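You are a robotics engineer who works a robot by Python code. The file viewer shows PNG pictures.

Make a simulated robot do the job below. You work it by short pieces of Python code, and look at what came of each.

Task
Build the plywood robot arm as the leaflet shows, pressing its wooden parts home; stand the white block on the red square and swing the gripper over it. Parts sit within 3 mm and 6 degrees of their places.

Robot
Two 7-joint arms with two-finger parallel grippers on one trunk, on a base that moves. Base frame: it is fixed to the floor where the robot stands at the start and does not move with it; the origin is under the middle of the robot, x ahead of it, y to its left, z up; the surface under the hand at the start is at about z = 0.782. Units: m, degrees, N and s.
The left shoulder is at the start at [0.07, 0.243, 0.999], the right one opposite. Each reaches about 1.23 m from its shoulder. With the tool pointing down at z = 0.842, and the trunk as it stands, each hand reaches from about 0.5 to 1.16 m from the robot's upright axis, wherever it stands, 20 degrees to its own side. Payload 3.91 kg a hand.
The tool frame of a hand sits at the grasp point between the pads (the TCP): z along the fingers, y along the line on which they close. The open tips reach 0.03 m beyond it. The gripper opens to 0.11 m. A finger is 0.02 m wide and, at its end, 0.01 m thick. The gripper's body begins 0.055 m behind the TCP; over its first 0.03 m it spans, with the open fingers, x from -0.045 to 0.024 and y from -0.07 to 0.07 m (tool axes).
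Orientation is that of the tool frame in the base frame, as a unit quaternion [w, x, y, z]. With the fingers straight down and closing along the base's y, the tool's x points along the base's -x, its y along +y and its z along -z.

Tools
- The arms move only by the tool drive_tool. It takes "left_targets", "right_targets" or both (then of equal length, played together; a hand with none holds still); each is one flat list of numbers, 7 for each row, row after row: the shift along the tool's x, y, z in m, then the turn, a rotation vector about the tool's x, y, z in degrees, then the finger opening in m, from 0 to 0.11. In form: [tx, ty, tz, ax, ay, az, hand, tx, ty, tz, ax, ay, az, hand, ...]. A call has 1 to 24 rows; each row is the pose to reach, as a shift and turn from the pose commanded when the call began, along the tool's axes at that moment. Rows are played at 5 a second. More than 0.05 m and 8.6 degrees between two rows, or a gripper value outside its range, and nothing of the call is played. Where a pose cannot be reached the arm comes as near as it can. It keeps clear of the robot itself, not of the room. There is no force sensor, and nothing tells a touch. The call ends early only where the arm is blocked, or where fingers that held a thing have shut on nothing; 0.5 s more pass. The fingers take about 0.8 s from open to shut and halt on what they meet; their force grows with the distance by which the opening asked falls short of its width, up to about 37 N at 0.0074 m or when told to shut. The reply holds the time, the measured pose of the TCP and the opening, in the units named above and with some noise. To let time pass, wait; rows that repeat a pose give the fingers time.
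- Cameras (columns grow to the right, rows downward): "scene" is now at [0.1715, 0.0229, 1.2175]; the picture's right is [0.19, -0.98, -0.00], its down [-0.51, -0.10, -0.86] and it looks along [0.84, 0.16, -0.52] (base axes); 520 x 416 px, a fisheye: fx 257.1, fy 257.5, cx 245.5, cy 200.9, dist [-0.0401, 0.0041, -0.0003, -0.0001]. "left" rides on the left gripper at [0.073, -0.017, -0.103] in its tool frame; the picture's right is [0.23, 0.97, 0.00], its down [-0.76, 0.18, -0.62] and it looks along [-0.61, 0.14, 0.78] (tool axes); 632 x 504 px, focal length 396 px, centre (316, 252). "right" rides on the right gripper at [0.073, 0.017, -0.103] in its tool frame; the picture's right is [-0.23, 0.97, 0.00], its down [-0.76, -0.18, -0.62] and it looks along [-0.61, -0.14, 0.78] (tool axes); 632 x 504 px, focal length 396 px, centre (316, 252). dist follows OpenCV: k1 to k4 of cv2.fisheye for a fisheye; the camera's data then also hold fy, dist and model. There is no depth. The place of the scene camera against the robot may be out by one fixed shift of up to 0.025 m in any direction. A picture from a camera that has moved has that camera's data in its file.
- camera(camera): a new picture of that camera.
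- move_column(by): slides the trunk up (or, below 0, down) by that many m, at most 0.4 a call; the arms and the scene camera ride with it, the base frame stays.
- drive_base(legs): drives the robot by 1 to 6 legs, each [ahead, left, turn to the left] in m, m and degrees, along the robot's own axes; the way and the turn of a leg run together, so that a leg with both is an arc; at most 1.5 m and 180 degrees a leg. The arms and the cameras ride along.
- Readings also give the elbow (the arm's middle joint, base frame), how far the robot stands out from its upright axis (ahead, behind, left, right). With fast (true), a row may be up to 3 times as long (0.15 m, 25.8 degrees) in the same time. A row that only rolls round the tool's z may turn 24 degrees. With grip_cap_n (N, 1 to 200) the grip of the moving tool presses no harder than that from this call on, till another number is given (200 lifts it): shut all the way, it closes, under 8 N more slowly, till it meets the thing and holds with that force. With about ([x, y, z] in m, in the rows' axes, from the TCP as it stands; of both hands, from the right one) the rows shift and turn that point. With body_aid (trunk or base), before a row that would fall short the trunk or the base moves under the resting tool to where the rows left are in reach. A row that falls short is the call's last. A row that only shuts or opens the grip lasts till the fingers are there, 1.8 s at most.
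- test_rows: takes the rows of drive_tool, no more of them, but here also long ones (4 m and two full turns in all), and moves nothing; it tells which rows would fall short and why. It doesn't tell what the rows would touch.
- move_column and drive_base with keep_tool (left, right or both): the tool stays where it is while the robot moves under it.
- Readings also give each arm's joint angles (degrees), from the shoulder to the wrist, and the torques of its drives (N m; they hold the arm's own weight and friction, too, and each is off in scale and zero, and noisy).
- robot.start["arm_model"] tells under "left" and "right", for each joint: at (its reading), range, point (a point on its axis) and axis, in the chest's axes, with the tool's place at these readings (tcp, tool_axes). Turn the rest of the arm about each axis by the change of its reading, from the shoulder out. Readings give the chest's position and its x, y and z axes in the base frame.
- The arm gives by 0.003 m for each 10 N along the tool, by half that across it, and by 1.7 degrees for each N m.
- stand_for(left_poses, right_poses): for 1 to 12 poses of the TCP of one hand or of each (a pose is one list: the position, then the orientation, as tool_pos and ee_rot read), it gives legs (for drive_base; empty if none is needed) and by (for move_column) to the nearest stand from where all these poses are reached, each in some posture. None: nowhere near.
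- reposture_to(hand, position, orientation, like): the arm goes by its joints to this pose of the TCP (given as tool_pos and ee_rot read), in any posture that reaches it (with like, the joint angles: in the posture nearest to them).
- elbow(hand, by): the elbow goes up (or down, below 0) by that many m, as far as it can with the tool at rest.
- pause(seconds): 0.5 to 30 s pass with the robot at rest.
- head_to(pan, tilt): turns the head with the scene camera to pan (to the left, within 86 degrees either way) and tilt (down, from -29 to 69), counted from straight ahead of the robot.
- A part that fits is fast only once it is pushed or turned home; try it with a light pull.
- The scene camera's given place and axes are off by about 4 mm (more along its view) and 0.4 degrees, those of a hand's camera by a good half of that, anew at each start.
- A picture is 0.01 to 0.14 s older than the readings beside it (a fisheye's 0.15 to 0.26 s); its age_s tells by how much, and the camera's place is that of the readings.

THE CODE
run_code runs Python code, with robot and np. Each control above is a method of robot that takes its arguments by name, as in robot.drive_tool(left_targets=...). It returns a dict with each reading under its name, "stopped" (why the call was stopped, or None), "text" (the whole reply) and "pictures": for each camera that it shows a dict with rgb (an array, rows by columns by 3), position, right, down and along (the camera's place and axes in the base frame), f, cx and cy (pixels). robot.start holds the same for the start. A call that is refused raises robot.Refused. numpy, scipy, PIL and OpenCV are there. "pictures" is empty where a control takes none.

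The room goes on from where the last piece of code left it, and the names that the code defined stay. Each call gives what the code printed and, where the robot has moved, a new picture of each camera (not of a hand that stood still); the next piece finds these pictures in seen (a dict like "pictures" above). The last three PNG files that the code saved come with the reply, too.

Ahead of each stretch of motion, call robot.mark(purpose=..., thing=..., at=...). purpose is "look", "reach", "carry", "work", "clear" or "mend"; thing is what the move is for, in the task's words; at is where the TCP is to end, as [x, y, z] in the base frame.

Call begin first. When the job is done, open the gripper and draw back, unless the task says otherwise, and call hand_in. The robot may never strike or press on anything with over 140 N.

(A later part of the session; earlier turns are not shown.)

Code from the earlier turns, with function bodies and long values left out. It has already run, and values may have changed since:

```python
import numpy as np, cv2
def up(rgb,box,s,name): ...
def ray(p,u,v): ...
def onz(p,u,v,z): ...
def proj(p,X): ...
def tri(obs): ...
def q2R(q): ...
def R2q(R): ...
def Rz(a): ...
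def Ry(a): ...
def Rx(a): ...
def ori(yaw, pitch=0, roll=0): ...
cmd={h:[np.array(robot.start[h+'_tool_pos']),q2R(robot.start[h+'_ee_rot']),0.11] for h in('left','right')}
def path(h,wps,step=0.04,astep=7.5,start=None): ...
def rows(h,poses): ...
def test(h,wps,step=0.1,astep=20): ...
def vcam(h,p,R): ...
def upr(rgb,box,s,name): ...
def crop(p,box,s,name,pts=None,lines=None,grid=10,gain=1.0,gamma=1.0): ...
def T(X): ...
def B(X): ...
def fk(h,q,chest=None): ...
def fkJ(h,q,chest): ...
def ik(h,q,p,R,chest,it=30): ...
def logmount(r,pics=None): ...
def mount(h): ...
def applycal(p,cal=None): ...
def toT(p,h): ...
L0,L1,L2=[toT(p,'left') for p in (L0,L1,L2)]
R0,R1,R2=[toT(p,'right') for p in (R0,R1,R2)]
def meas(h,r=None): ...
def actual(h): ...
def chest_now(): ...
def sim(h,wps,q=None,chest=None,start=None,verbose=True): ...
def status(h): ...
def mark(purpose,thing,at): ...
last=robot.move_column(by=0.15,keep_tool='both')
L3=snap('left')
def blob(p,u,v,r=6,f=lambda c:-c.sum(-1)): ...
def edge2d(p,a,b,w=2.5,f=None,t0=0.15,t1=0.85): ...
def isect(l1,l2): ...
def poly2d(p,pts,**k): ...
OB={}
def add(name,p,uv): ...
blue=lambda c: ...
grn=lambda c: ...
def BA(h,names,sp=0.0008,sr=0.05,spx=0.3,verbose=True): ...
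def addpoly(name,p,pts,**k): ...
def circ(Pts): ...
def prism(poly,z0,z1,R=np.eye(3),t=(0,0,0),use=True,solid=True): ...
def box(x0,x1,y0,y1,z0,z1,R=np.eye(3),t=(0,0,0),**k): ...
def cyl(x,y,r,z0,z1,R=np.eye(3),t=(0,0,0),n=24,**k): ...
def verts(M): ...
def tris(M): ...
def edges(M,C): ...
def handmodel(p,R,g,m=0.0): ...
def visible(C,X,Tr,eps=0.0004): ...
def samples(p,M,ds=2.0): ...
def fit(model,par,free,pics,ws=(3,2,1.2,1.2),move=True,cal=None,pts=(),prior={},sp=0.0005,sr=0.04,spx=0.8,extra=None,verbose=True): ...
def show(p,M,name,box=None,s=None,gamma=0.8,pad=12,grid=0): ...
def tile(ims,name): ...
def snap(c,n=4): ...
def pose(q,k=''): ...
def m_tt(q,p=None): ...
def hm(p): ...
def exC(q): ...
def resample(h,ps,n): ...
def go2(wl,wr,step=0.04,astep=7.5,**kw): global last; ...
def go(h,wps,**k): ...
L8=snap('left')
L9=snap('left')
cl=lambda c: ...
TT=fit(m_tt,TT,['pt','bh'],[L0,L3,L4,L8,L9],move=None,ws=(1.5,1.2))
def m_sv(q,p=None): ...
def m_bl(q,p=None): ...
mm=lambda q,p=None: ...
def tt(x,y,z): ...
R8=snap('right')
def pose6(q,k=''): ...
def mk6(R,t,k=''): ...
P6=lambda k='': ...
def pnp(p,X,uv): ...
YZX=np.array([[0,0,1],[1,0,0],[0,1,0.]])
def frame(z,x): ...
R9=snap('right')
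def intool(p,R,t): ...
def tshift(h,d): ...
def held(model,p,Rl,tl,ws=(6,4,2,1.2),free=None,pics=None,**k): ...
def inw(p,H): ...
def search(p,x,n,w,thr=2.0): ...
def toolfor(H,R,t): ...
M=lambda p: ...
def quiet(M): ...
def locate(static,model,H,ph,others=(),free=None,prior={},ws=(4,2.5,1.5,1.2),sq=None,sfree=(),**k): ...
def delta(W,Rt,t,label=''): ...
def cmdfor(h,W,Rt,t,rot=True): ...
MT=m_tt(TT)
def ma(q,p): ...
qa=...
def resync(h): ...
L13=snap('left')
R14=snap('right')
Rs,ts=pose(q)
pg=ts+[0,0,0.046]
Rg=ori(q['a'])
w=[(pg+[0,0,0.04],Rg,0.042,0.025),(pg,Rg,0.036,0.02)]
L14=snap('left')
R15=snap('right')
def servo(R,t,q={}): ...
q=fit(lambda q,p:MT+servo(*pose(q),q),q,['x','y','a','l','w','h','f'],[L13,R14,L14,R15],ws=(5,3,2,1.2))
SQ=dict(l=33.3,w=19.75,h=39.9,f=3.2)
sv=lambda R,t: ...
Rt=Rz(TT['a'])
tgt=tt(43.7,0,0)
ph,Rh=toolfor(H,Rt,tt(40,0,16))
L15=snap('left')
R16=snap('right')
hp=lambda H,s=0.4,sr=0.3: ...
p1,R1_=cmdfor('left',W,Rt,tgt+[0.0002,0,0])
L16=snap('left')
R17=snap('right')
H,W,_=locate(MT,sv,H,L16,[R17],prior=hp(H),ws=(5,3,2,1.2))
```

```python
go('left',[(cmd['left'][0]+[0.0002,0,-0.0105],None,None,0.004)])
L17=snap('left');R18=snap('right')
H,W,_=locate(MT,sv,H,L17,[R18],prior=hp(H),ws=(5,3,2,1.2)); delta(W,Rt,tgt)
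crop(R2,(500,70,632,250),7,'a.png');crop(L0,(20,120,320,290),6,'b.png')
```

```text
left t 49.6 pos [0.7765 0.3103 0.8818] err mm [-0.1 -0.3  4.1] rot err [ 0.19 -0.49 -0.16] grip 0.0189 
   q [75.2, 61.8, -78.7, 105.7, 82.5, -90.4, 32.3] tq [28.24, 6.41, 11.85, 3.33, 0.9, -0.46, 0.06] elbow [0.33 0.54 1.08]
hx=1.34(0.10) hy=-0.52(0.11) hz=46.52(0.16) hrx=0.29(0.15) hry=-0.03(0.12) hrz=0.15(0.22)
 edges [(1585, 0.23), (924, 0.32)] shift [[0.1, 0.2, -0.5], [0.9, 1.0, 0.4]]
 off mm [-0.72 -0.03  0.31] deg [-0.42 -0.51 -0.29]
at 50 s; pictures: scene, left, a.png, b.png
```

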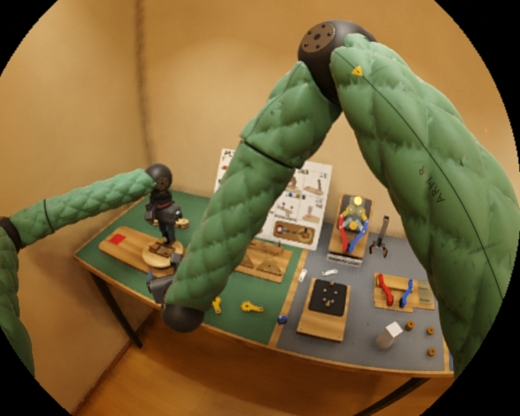

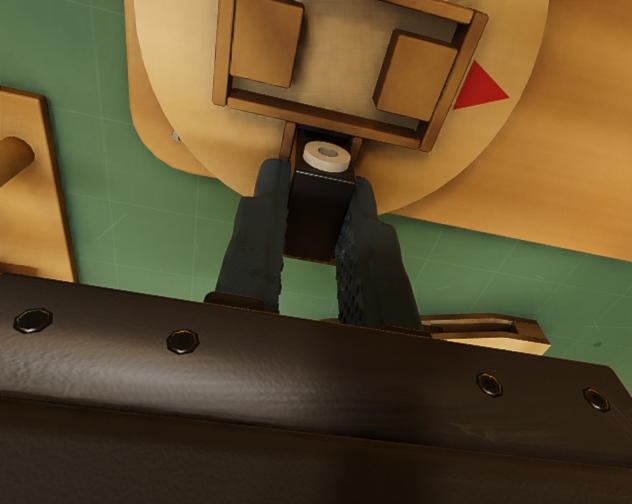

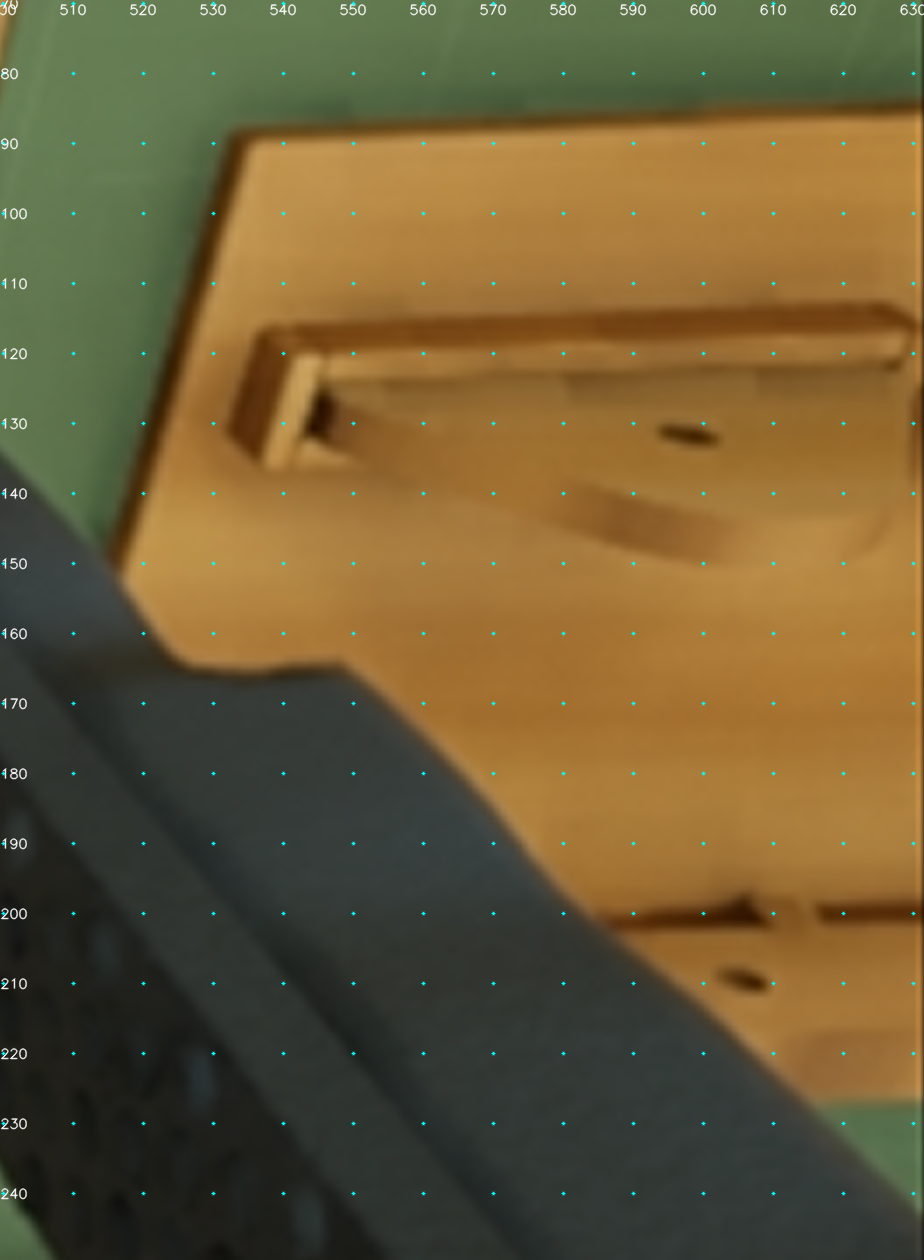

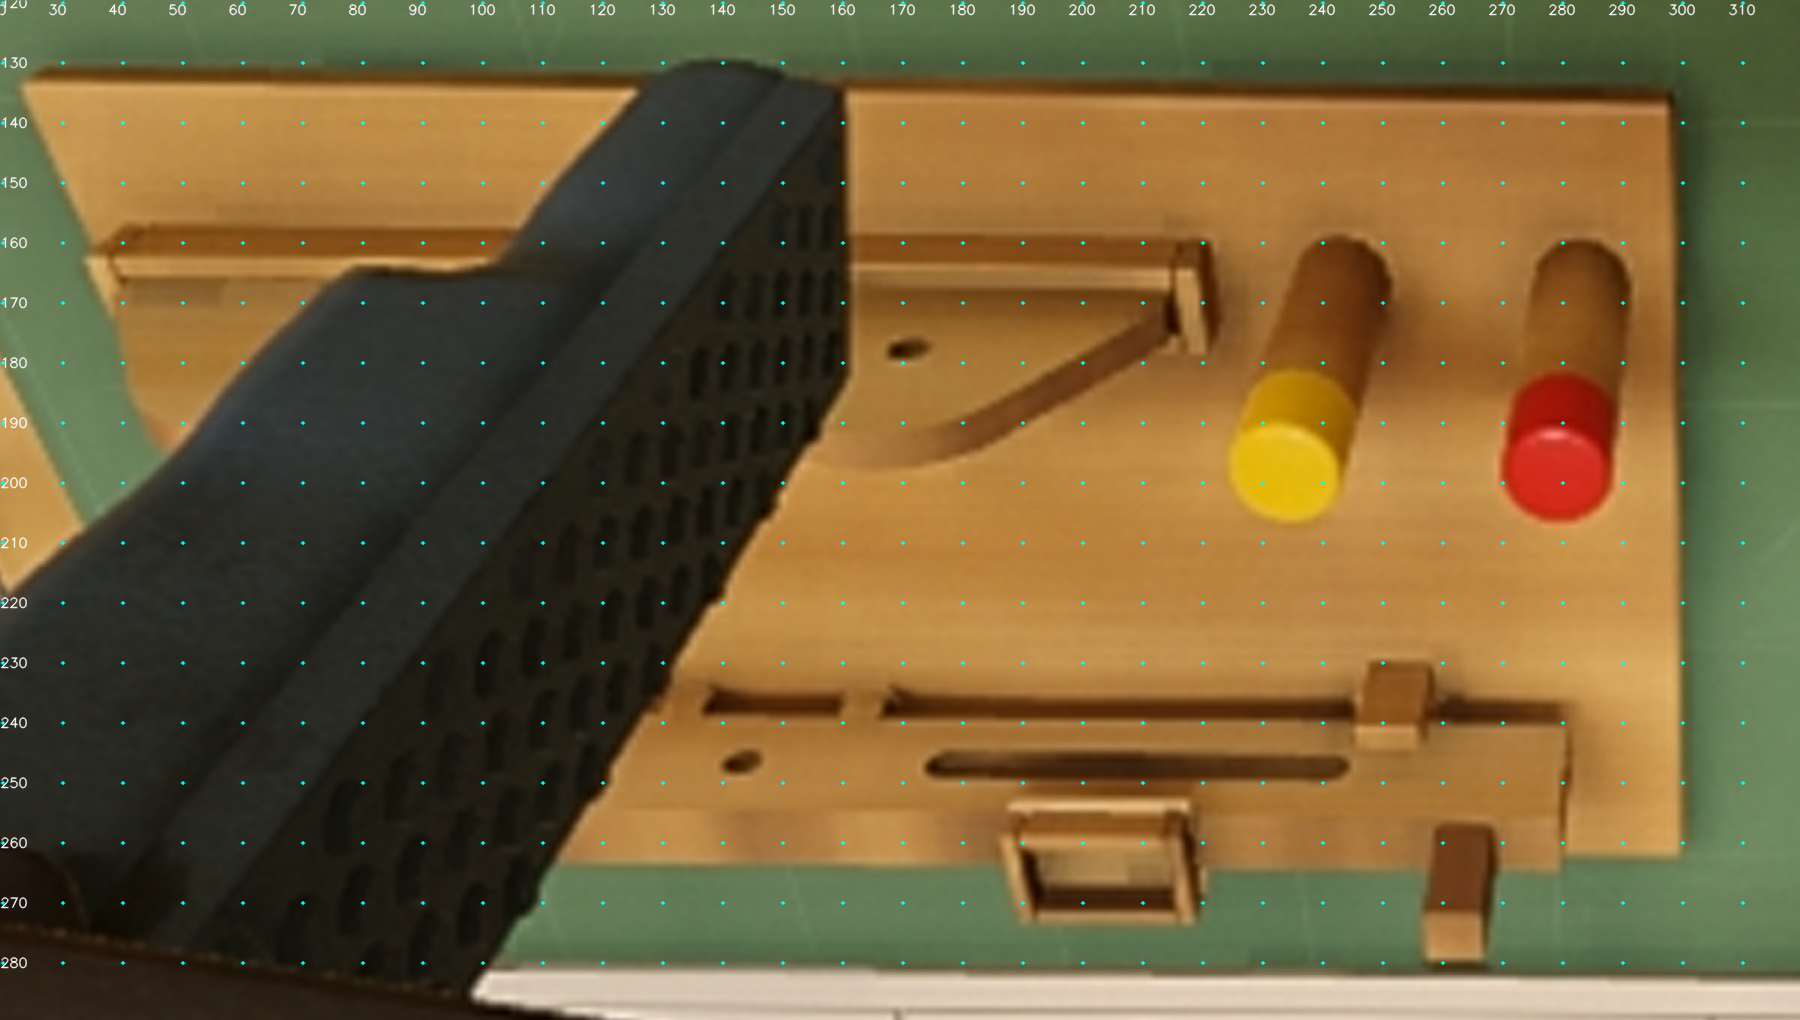

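```python
SVW=(Rz(TT['a']),np.r_[W[1][:2],TT['z']*1e-3]); MS=MT+sv(*SVW)
def force(h,ref):
    t,R,pts,J=fkJ(h,last[h+'_joint angles'],chest_now()); d=np.array(last[h+'_joint torques'])-np.array(ref); s=np.array([1,.8,.6,.5,.15,.1,.05])
    return (-np.linalg.lstsq(J[:3].T/s[:,None],d/s,rcond=None)[0]).round(1)
print(force('left',[36.4,7.7,18.8,2.7,0.18,-0.23,0.08]))
mark('clear','black servo',cmd['left'][0]+[0,0,0.05])
go('left',[(cmd['left'][0]+[0,0,0.003],None,None),(None,None,0.04)],quiet=True)
mark('reach','side cheek',(0.822,0.072,0.86))
go('left',[(cmd['left'][0]+[0,0,0.04],None,None,0.02),((0.80,0.19,0.95),ori(-25,10),0.08),((0.835,0.10,0.945),ori(-40,10),0.1)]); L18=snap('left'); R19=snap('right')
crop(L18,(60,0,632,340),3,'a.png',grid=20)
```

```text
[ 2.9  2.3 11.7]
left t 52.9 pos [0.835  0.0973 0.9423] err mm [ 0.  -2.7 -2.7] rot err [ 0.18  0.28 -0.19] grip 0.0999 
   q [78.9, 46.6, -77.1, 109.1, 82.1, -87.5, 10.1] tq [41.58, 3.85, 18.59, 2.76, 0.2, -0.1, 0.09] elbow [0.46 0.47 1.08]
at 53 s; pictures: scene, left, a.png
```

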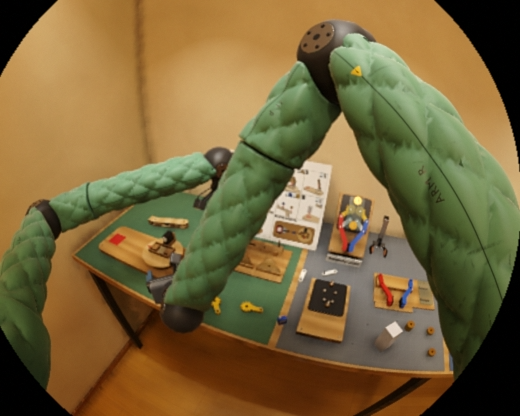

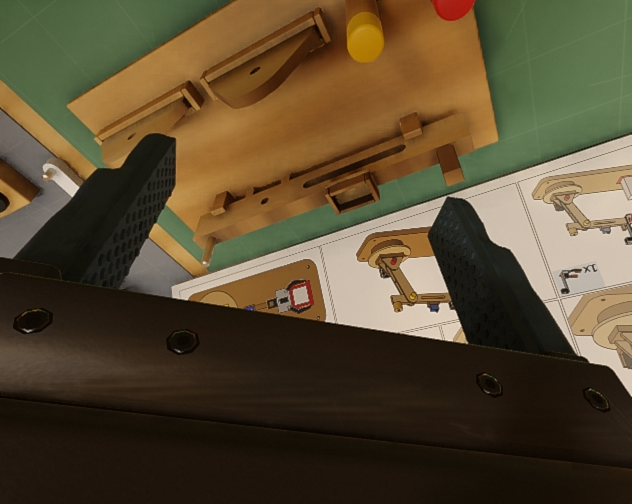

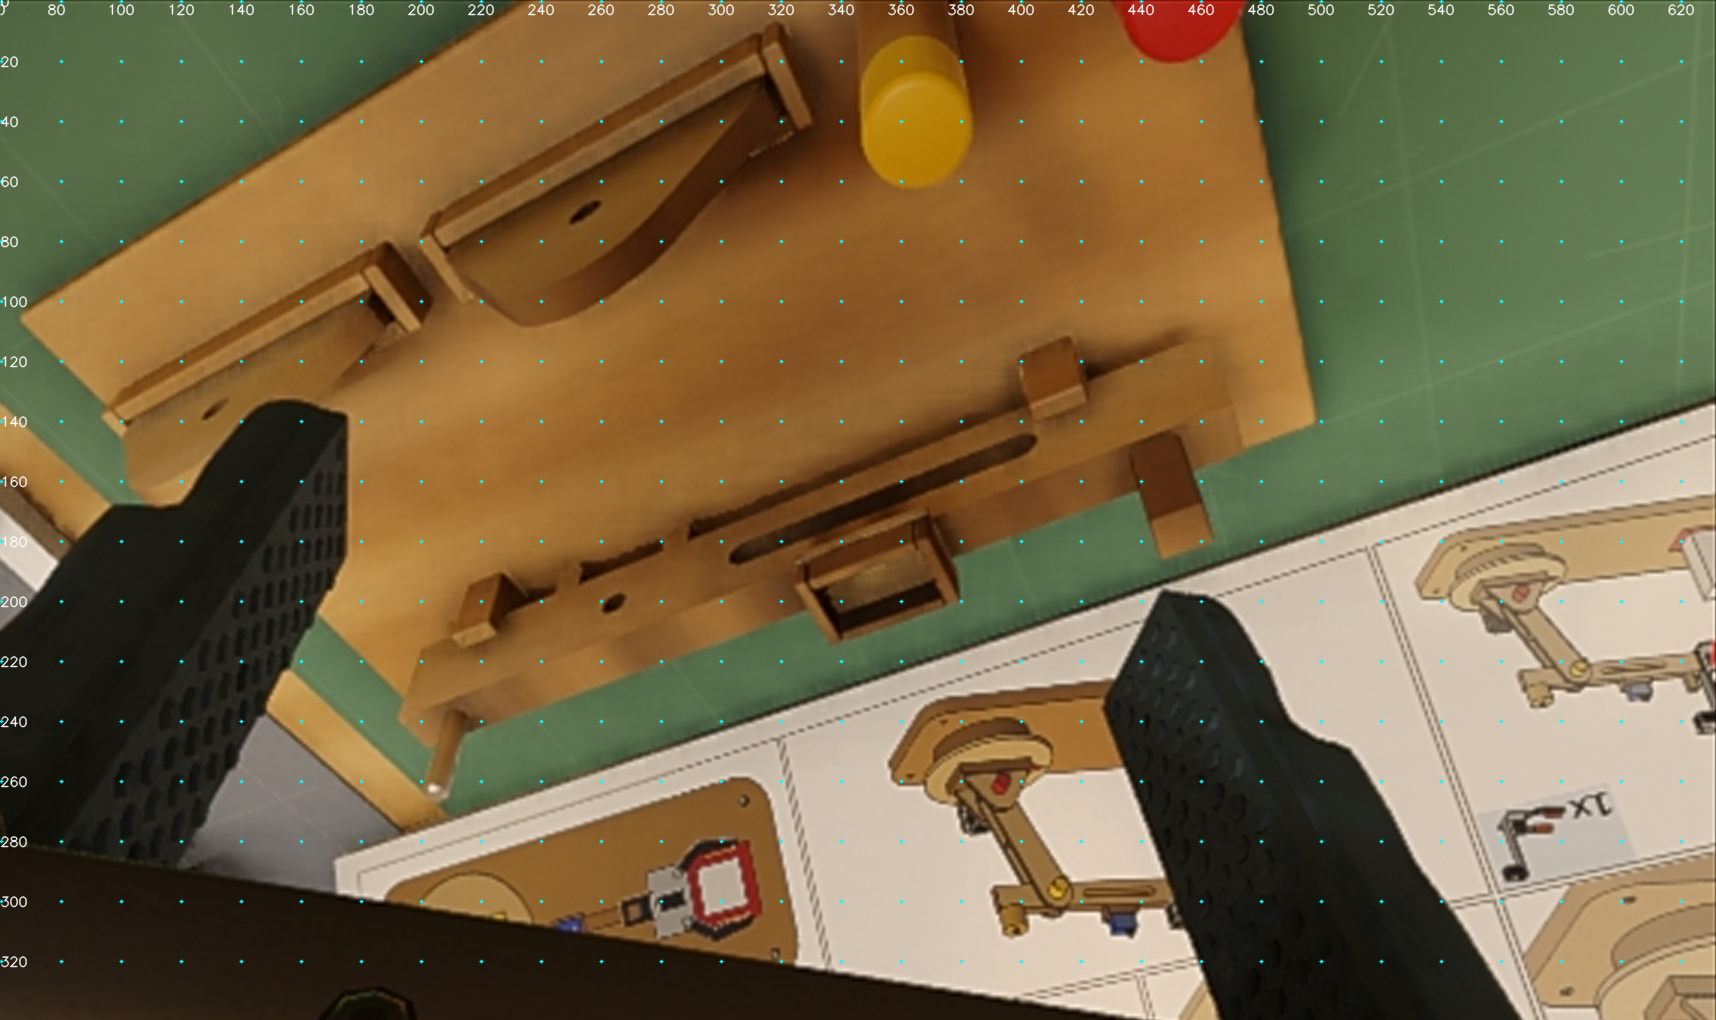

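```python
add('c1',L0,blob(L0,171,177.7,6));add('c1',L18,blob(L18,254.5,70,9))
add('c2',L18,blob(L18,131.5,136,7));add('c2',R2,blob(R2,597.8,131.7,7))
add('fh',L0,blob(L0,143,246.5,6));add('fh',L18,blob(L18,264.3,200.5,7));add('fh',R2,blob(R2,605.7,209.5,6))
for n in('c1','c2','fh'): print(n,*tri(OB[n]))
print(onz(L18,67,105,0.789),onz(L18,498,140,0.789),onz(L0,298.5,137.5,0.789),onz(L0,23,133.5,0.789))
def cheek(R,t,q):
    L,hs,top,r=q['cl']/2,q['chs'],q['ctop'],q['cr']; zc=top-r
    d=np.hypot(L,zc-hs); th=np.arctan2(hs-zc,L)+np.arccos(r/d)
    a=np.linspace(th,np.pi-th,11)
    poly=[(-L,0),(L,0),(L,hs)]+list(zip(r*np.cos(a),zc+r*np.sin(a)))+[(-L,hs)]
    return [prism(poly,-q['ct']/2,q['ct']/2,R@YZX,t),cyl(0,q['chz'],q['chr'],-q['ct']/2,q['ct']/2,R@YZX,t,n=16,solid=False)]
def m_tray(q):
    R,t=pose(q,'t'); M=[box(q['tx0'],q['tx1'],q['ty0'],q['ty1'],-q['tth'],0,R,t)]
    for y in(0,-q['tp']):
        for s in(1,-1):
            M+=[box(s*q['ri'],s*q['ro'],y-q['rl'],y+q['rl'],0,q['rh'],R,t),box(-q['ro'],q['ro'],y+s*q['rl'],y+s*q['rlo'],0,q['rh'],R,t)]
    for k in'yr': M+=[cyl(0,q[k+'py'],q['tr'],0,q[k+'ph'],R,t)]
    return M
def m_heads(q,which='yr'):
    R,t=pose(q,'t'); return [cyl(0,q[k+'py'],q[k+'hr'],q[k+'ph'],q[k+'ph']+q[k+'hl'],R,t) for k in which]
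c1,c2=tri(OB['c1'])[0]*1e3,tri(OB['c2'])[0]*1e3
TR=dict(tx=821.3,ty=c1[1],tz=789,ta=0,tx0=-31,tx1=108,ty0=-143,ty1=106,tth=6,tp=c1[1]-c2[1],ri=3.7,ro=6.7,rl=35.7,rlo=38.7,rh=10,ypy=127.6-c1[1],rpy=165.5-c1[1],tr=7.5,yph=44,rph=44,yhr=8,rhr=8,yhl=16,rhl=16,
        cl=70,chs=12,ctop=52,cr=15,ct=6,chz=30,chr=2.7)
TR.update(mk6(np.eye(3),np.array([821.3,c1[1],789])*1e-3,'A'));TR.update(mk6(np.eye(3),np.array([821.3,c2[1],789])*1e-3,'B'))
mt=lambda q,p=None:m_tray(q)+m_heads(q)+cheek(*pose6(q,'A'),q)+cheek(*pose6(q,'B'),q)
tile([show(p,mt(TR),None) for p in (L18,L0)],'a.png');tile([show(p,mt(TR),None) for p in (R9,R2)],'b.png')
```

```text
c1 [0.8183 0.0668 0.8206] [array([-0.2,  0. ]), array([ 0.3, -0.2])]
c2 [ 0.8178 -0.0241  0.8207] [array([-0.5, -0.8]), array([-0.2,  0.6])]
fh [0.9    0.0195 0.8152] [array([-0.2, -0.3]), array([-0. , -0.7]), array([0. , 0.8])]
[ 0.7918 -0.0696  0.789 ] [0.9414 0.1789 0.789 ] [0.7929 0.1801 0.789 ] [ 0.7918 -0.0694  0.789 ]
at 53 s; pictures: a.png, b.png
```

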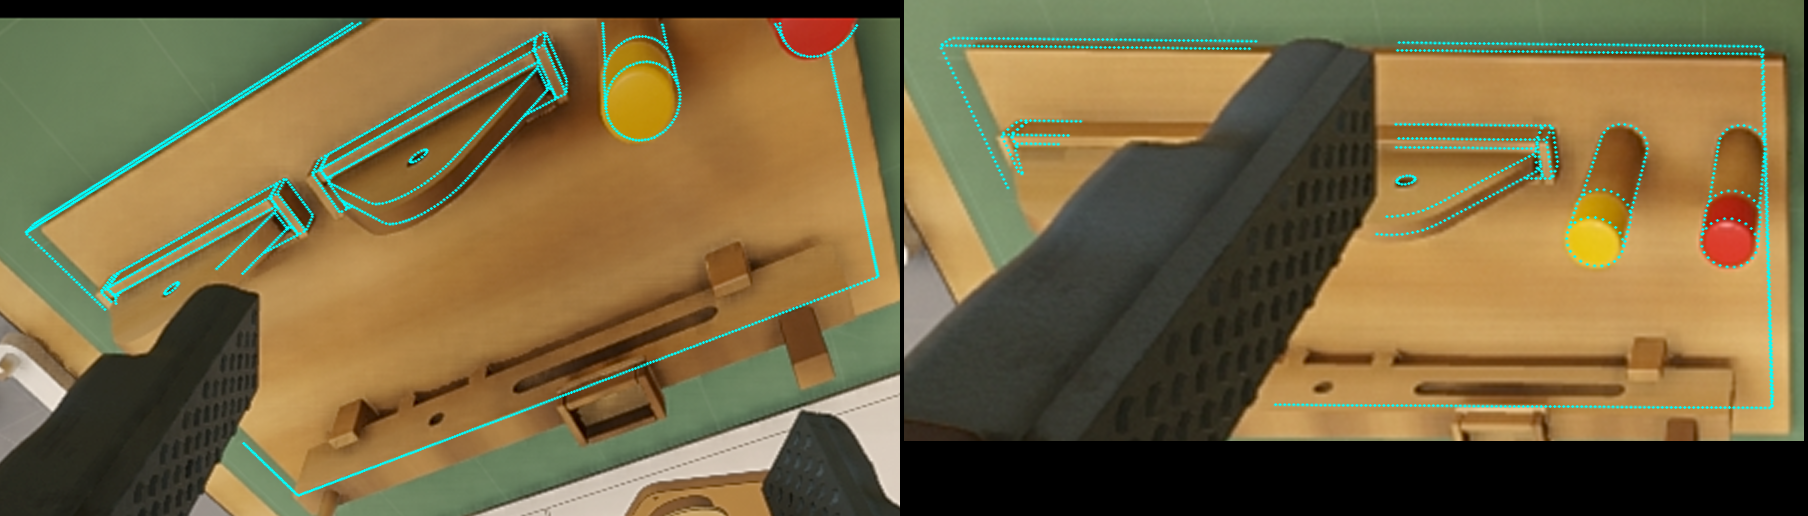

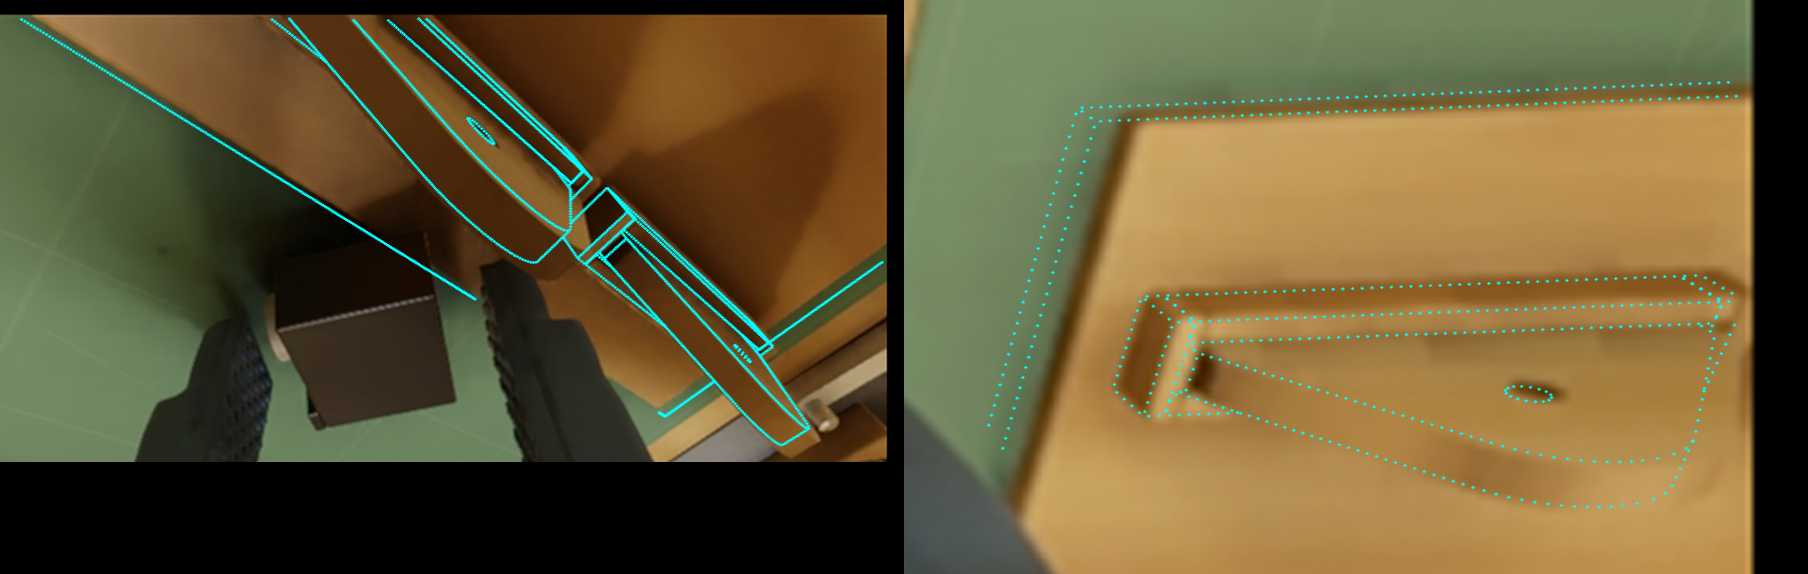

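```python
w=[((0.8215,0.067,0.915),ori(-90),0.04)]
test('left',w); go('left',w); L19=snap('left')
TR.update(tx0=-29,tx1=120,ty0=-136.3,ty1=112.8,ctop=56,cr=16,chz=31,rl=36,rlo=39,ta=-0.2)
fr=['tx','ty','tz','ta','tx0','tx1','ty0','ty1','tth','tp','ri','ro','rl','rlo','rh','ypy','rpy','tr','yph','rph','yhr','rhr','yhl','rhl','chs','ctop','cr','ct','chz','chr','Ax','Ay','Ary','Arz','Bx','By','Bry','Brz']
def mt(q,p=None):
    q=dict(q,Az=q['tz'],Bz=q['tz']); return m_tray(q)+m_heads(q)+cheek(*pose6(q,'A'),q)+cheek(*pose6(q,'B'),q)
for p in(R8,R9): p['occ']=p['occ']+servo(*pose6(qa,'l'))
TR=fit(mt,TR,fr,[L0,L3,L8,L9,L18,L19,R2,R8,R9,R14],ws=(4,3,2,1.2),spx=1.2,move=[L18,L19,R2,R8,R9])
tile([show(p,mt(TR),None) for p in (L18,L19)],'a.png');tile([show(p,mt(TR),None) for p in (R9,R14,L9)],'b.png')
```

```text
every row is in reach
left t 54.6 pos [0.8217 0.0659 0.9137] err mm [ 0.2 -1.1 -1.3] rot err [ 0.28 -0.09 -0.45] grip 0.0405 
   q [80.4, 42.0, -82.1, 108.0, 82.9, -93.7, -36.1] tq [43.53, 3.19, 18.74, 3.07, 0.22, -0.23, 0.1] elbow [0.49 0.44 1.09]
tx=821.26(0.07) ty=67.16(0.12) tz=790.17(0.11) ta=-0.15(0.02) tx0=-29.71(0.04) tx1=119.87(0.14) ty0=-136.12(0.15) ty1=112.72(0.12) tth=6.22(0.14) tp=89.85(0.11) ri=3.69(0.04) ro=7.51(0.03) rl=36.30(0.07) rlo=39.67(0.07) rh=11.85(0.12) ypy=59.84(0.11) rpy=98.46(0.13) tr=7.67(0.07) yph=44.01(0.32) rph=44.75(0.19) yhr=7.99(0.07) rhr=7.59(0.07) yhl=15.49(0.37) rhl=15.09(0.20) chs=16.40(0.22) ctop=55.35(0.16) cr=19.01(0.33) ct=5.98(0.03) chz=30.27(0.25) chr=3.15(0.14) Ax=821.38(0.10) Ay=67.17(0.13) Ary=-0.11(0.10) Arz=-0.13(0.09) Bx=821.14(0.10) By=-22.49(0.20) Bry=-0.02(0.09) Brz=-0.09(0.08)
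 edges [(803, 0.22), (176, 0.37), (393, 0.32), (604, 0.32), (1380, 0.23), (1213, 0.31), (411, 0.19), (787, 0.3), (1383, 0.2), (393, 0.28)] shift [[0.1, 0.5, -0.3], [-0.7, 0.6, 0.2], [0.7, 1.2, 0.8], [-0.4, -0.2, -0.2], [-0.7, -0.1, 0.6]]
at 55 s; pictures: scene, left, a.png
```

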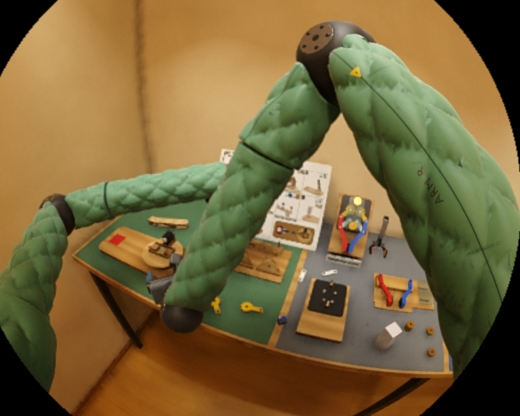

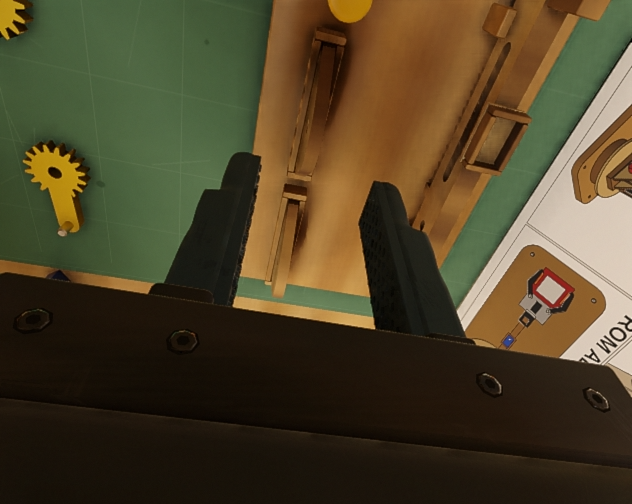

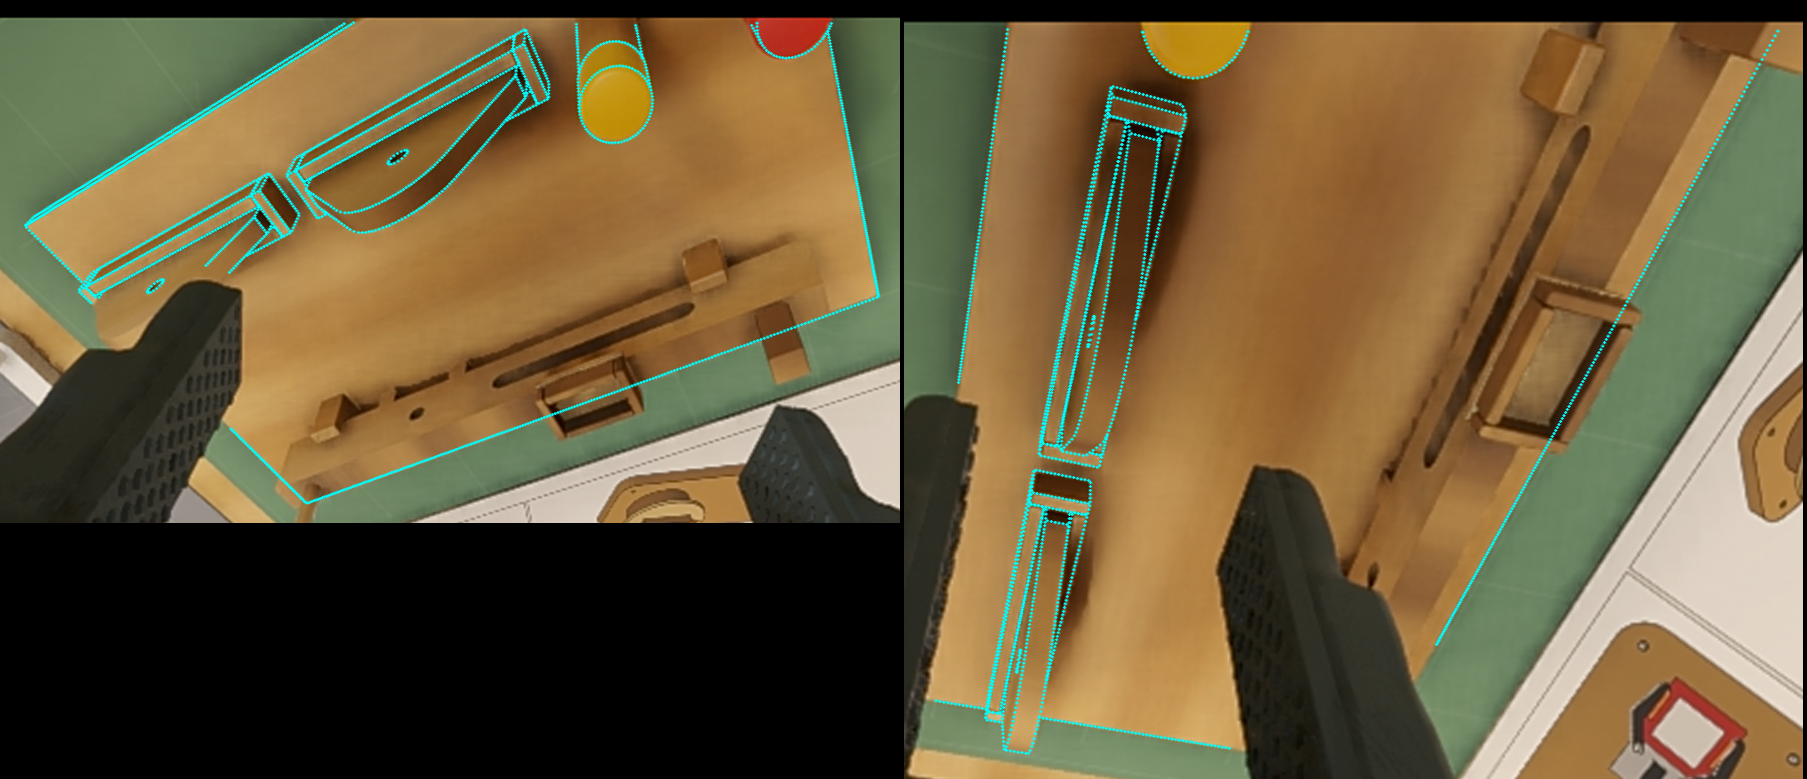

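```python
TR['Az']=TR['Bz']=TR['tz']; ck=lambda R,t:cheek(R,t,TR)
def toward(h,pic,p,R): return cmdfor(h,(pic['tR'],pic['tp']),R,np.array(p))
RA,tA=pose6(TR,'A'); pg=tA+[0,0,0.0715]; Rg=ori(-90+TR['ta'])
p1,R1_=toward('left',L19,pg,Rg)
go('left',[(p1+[0,0,0.015],R1_,0.025,0.018),(p1,None,0.02,0.008)]); L20=snap('left')
MTR=m_tray(TR)+m_heads(TR)
fit(lambda q,p:mt(TR),{},[],[L20],ws=(5,3,2,1.2))
H=intool(L20,RA,tA); print(H)
show(L20,mt(TR),'a.png',box=(200,0,450,330))
```

```text
left t 55.9 pos [0.821  0.0663 0.8638] err mm [-0.8 -1.   0.4] rot err [ 0.25 -0.08 -0.28] grip 0.0198 
   q [77.8, 41.9, -84.2, 107.2, 80.1, -90.5, -36.1] tq [44.62, 3.97, 18.92, 3.89, 0.21, -0.23, 0.09] elbow [0.49 0.44 1.07]

 edges [(899, 0.23)] shift [[0.3, -0.1, -1.3]]
(array([[-0.0024,  1.    , -0.0002],
       [ 1.    ,  0.0024, -0.0047],
       [-0.0047, -0.0002, -1.    ]]), array([-0.    ,  0.0006,  0.0717]))
at 56 s; pictures: scene, left, a.png
```

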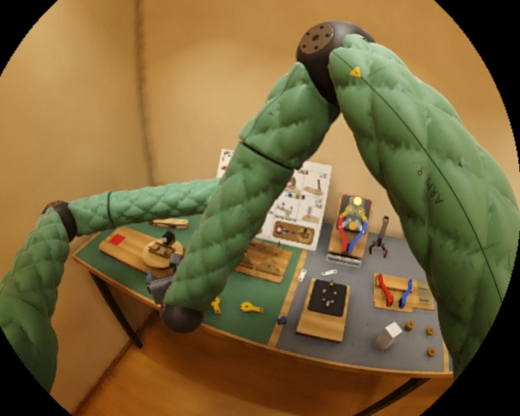

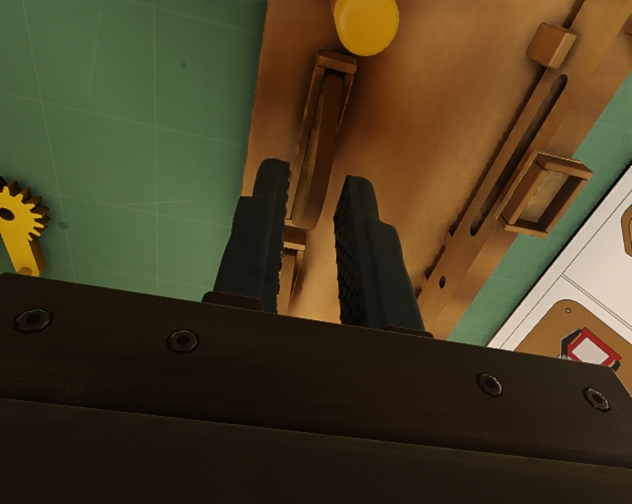

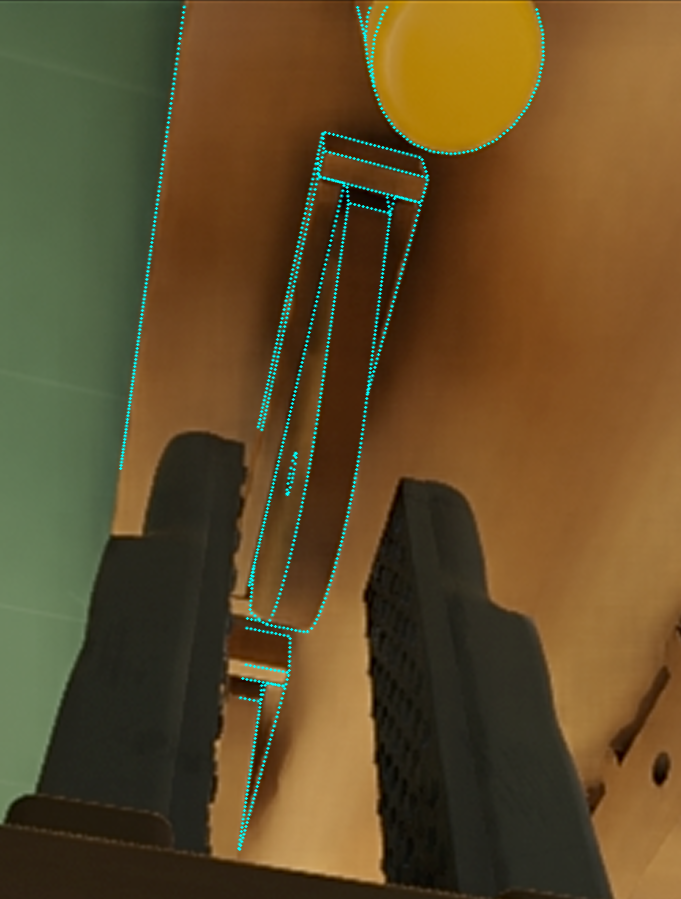

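```python
go('left',[(None,None,0.0)],quiet=True); print(last['left_grip_width'])
H=(H[0],H[1]*[1,0,1])
Rt=Rz(TT['a']); tgt=tt(15.5,0,0)
def viaH(H,R,t): return toolfor(H,R,np.array(t))
mark('carry','side cheek',viaH(H,Rt,tgt)[0])
off=cmd['left'][0]-L20['tp']
w=[(cmd['left'][0]+[0,0,0.024],None,None,0.008),(viaH(H,Rt,(0.795,0.08,0.865))[0],None,None,0.025),(viaH(H,Rt,(0.743,0.24,0.87))[0],None,None,0.035),(viaH(H,Rt,tt(12,-8,25))[0],None,None,0.025),(viaH(H,Rt,tt(14,0,16))[0],None,None,0.007)]
test('left',w); go('left',w)
L21=snap('left');R20=snap('right'); tq0=last['left_joint torques']
H,W,_=locate(MS,ck,H,L21,[R20],prior=hp(H,0.4,0.4),ws=(5,3,2,1.2)); delta(W,Rt,tgt)
tile([show(p,MS+ck(*W),None,gamma=0.7) for p in (L21,R20)],'a.png')
```

```text
0.0046
every row is in reach
left t 60.4 pos [0.7475 0.3086 0.9221] err mm [ 0.9 -1.3 -0.5] rot err [ 0.27 -0.03 -0.28] grip 0.0046 
   q [80.0, 65.1, -80.8, 110.5, 85.6, -91.4, -55.8] tq [33.72, 6.14, 18.29, 2.17, 0.2, -0.21, 0.06] elbow [0.31 0.55 1.11]
hx=-0.61(0.10) hy=-0.89(0.06) hz=72.51(0.13) hrx=1.22(0.09) hry=0.11(0.20) hrz=-0.63(0.12)
 edges [(1317, 0.3), (888, 0.25)] shift [[0.4, 1.0, 0.4], [1.1, 1.1, 0.4]]
 off mm [-1.61 -1.37 15.01] deg [0.08 1.11 0.66]
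at 60 s; pictures: scene, left, a.png
```

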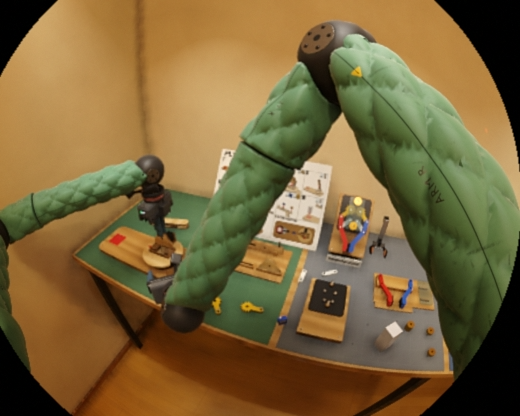

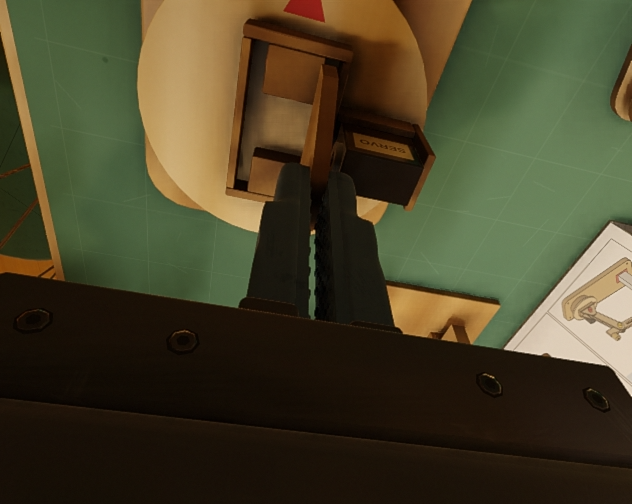

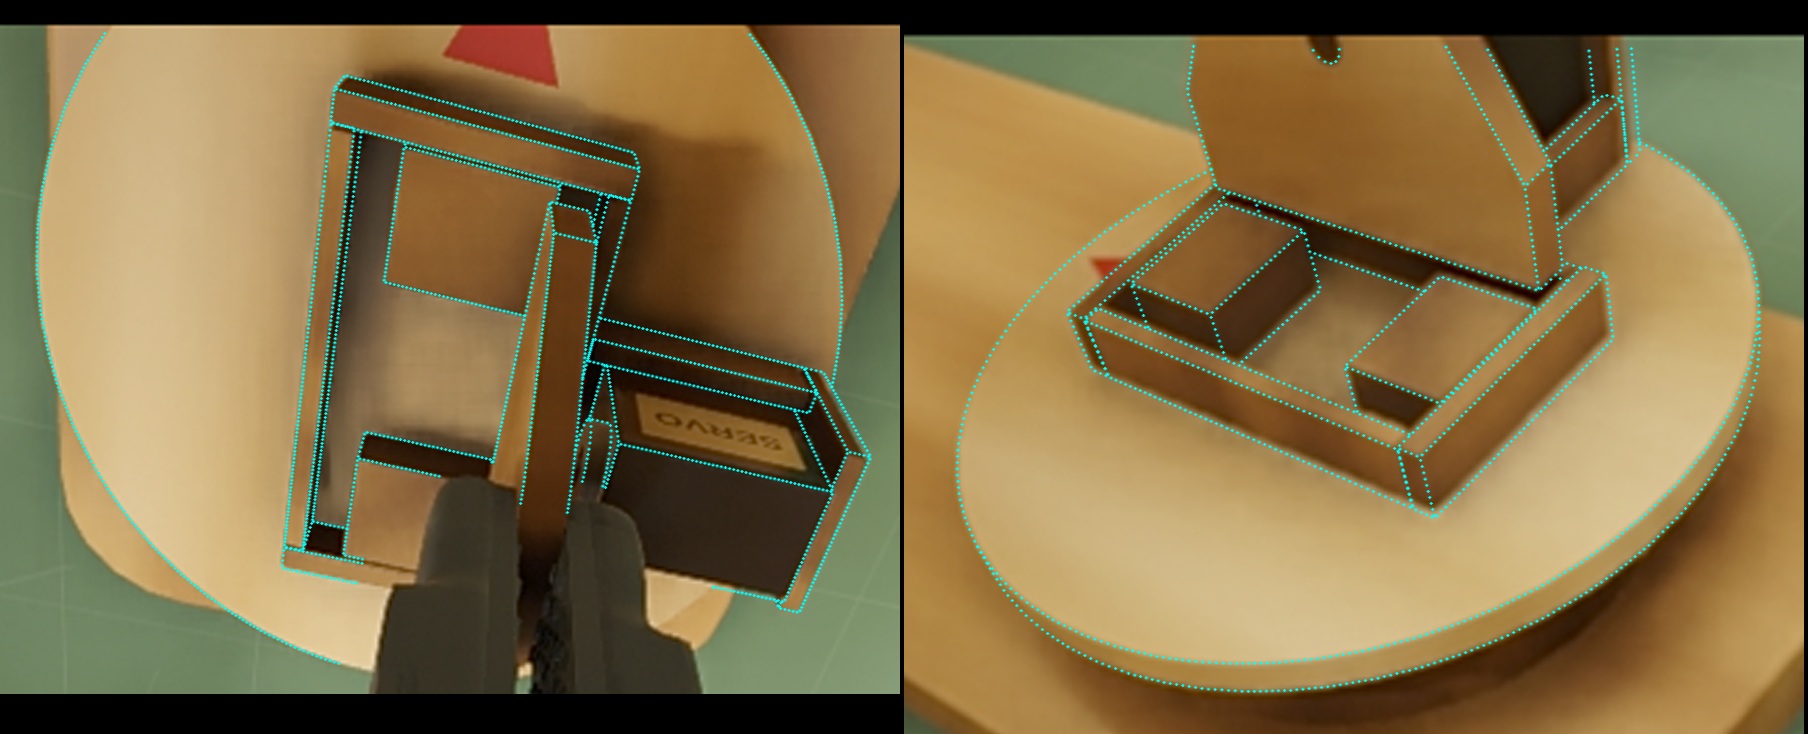

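```python
q=dict(TR); q.update(mk6(*H,'h'))
q=fit(lambda q,p:MS+cheek(*inw(L21,pose6(q,'h')),q),q,P6('h')+['cl','chs','ct','chz','chr'],[L21,R20],ws=(2,1.2,1.0))
H2=pose6(q,'h'); delta(inw(L21,H2),Rt,tgt); print(H2)
tile([show(p,MS+cheek(*inw(L21,H2),q),None,gamma=0.6,box=b) for p,b in ((L21,(280,30,380,180)),(R20,(245,0,385,100)))],'a.png')
```

```text
hx=-0.54(0.16) hy=-0.80(0.10) hz=72.68(0.17) hrx=0.05(0.10) hry=0.17(0.26) hrz=-0.20(0.18) cl=69.76(0.24) chs=16.39(0.23) ct=6.13(0.06) chz=30.17(0.84) chr=3.03(0.68)
 edges [(1320, 0.3), (862, 0.24)] shift [[0.4, 1.1, 0.5], [1.1, 1.1, 0.4]]
 off mm [-1.51 -1.27 14.92] deg [0.26 1.15 0.87]
(array([[ 0.0121,  0.9999, -0.0049],
       [ 0.9998, -0.012 ,  0.0175],
       [ 0.0175, -0.0051, -0.9998]]), array([-0.0005, -0.0008,  0.0727]))
at 60 s; pictures: a.png
```

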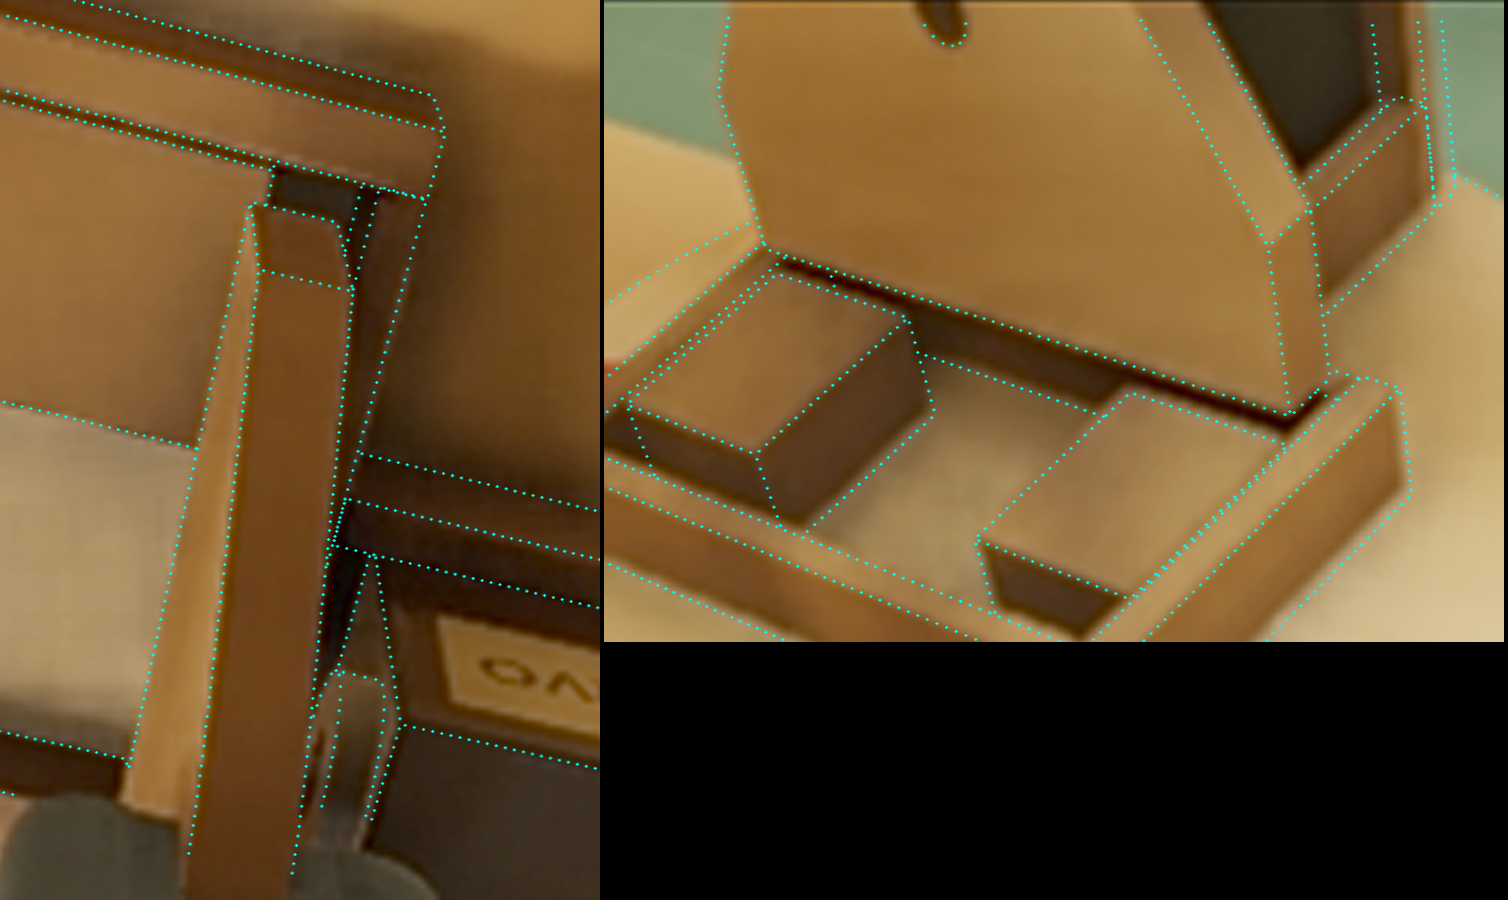

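```python
def look(static,model,H,Rt,tgt,h='left',other=True,s=0.4,sr=0.4,ws=(5,3,2,1.2),boxes=None,**k):
    global PH,PO
    PH=snap(h); PO=snap('right' if h=='left' else 'left')
    H,W,q=locate(static,model,H,PH,[PO] if other else [],prior=hp(H,s,sr),ws=ws,**k); delta(W,Rt,tgt)
    ps=[PH,PO] if other else [PH]; st=static(q) if callable(static) else static
    tile([show(p,st+model(*W),None,gamma=0.7,box=boxes[i] if boxes else None) for i,p in enumerate(ps)],'a.png')
    return H,W
W=inw(L21,H2);H=H2
p1,R1_=cmdfor('left',W,Rt,tgt)
go('left',[(p1+[0,0,0.0118],R1_,None,0.002)])
H,W=look(MS,ck,H,Rt,tgt)
```

```text
left t 61.1 pos [0.7471 0.3114 0.9194] err mm [ 0.4 -0.2 -0.1] rot err [-0.02  0.11 -0.18] grip 0.0046 
   q [79.5, 65.5, -80.7, 110.6, 85.3, -90.2, -57.0] tq [33.56, 5.81, 18.63, 2.2, 0.32, -0.26, 0.06] elbow [0.3  0.55 1.11]
hx=-0.60(0.11) hy=-0.92(0.06) hz=72.54(0.13) hrx=0.08(0.10) hry=-0.01(0.22) hrz=0.07(0.12)
 edges [(1316, 0.29), (906, 0.28)] shift [[0.2, 0.9, 0.3], [1.1, 1.2, 0.4]]
 off mm [-0.16  0.64 12.53] deg [-0.36  0.28  0.01]
at 61 s; pictures: scene, a.png
```

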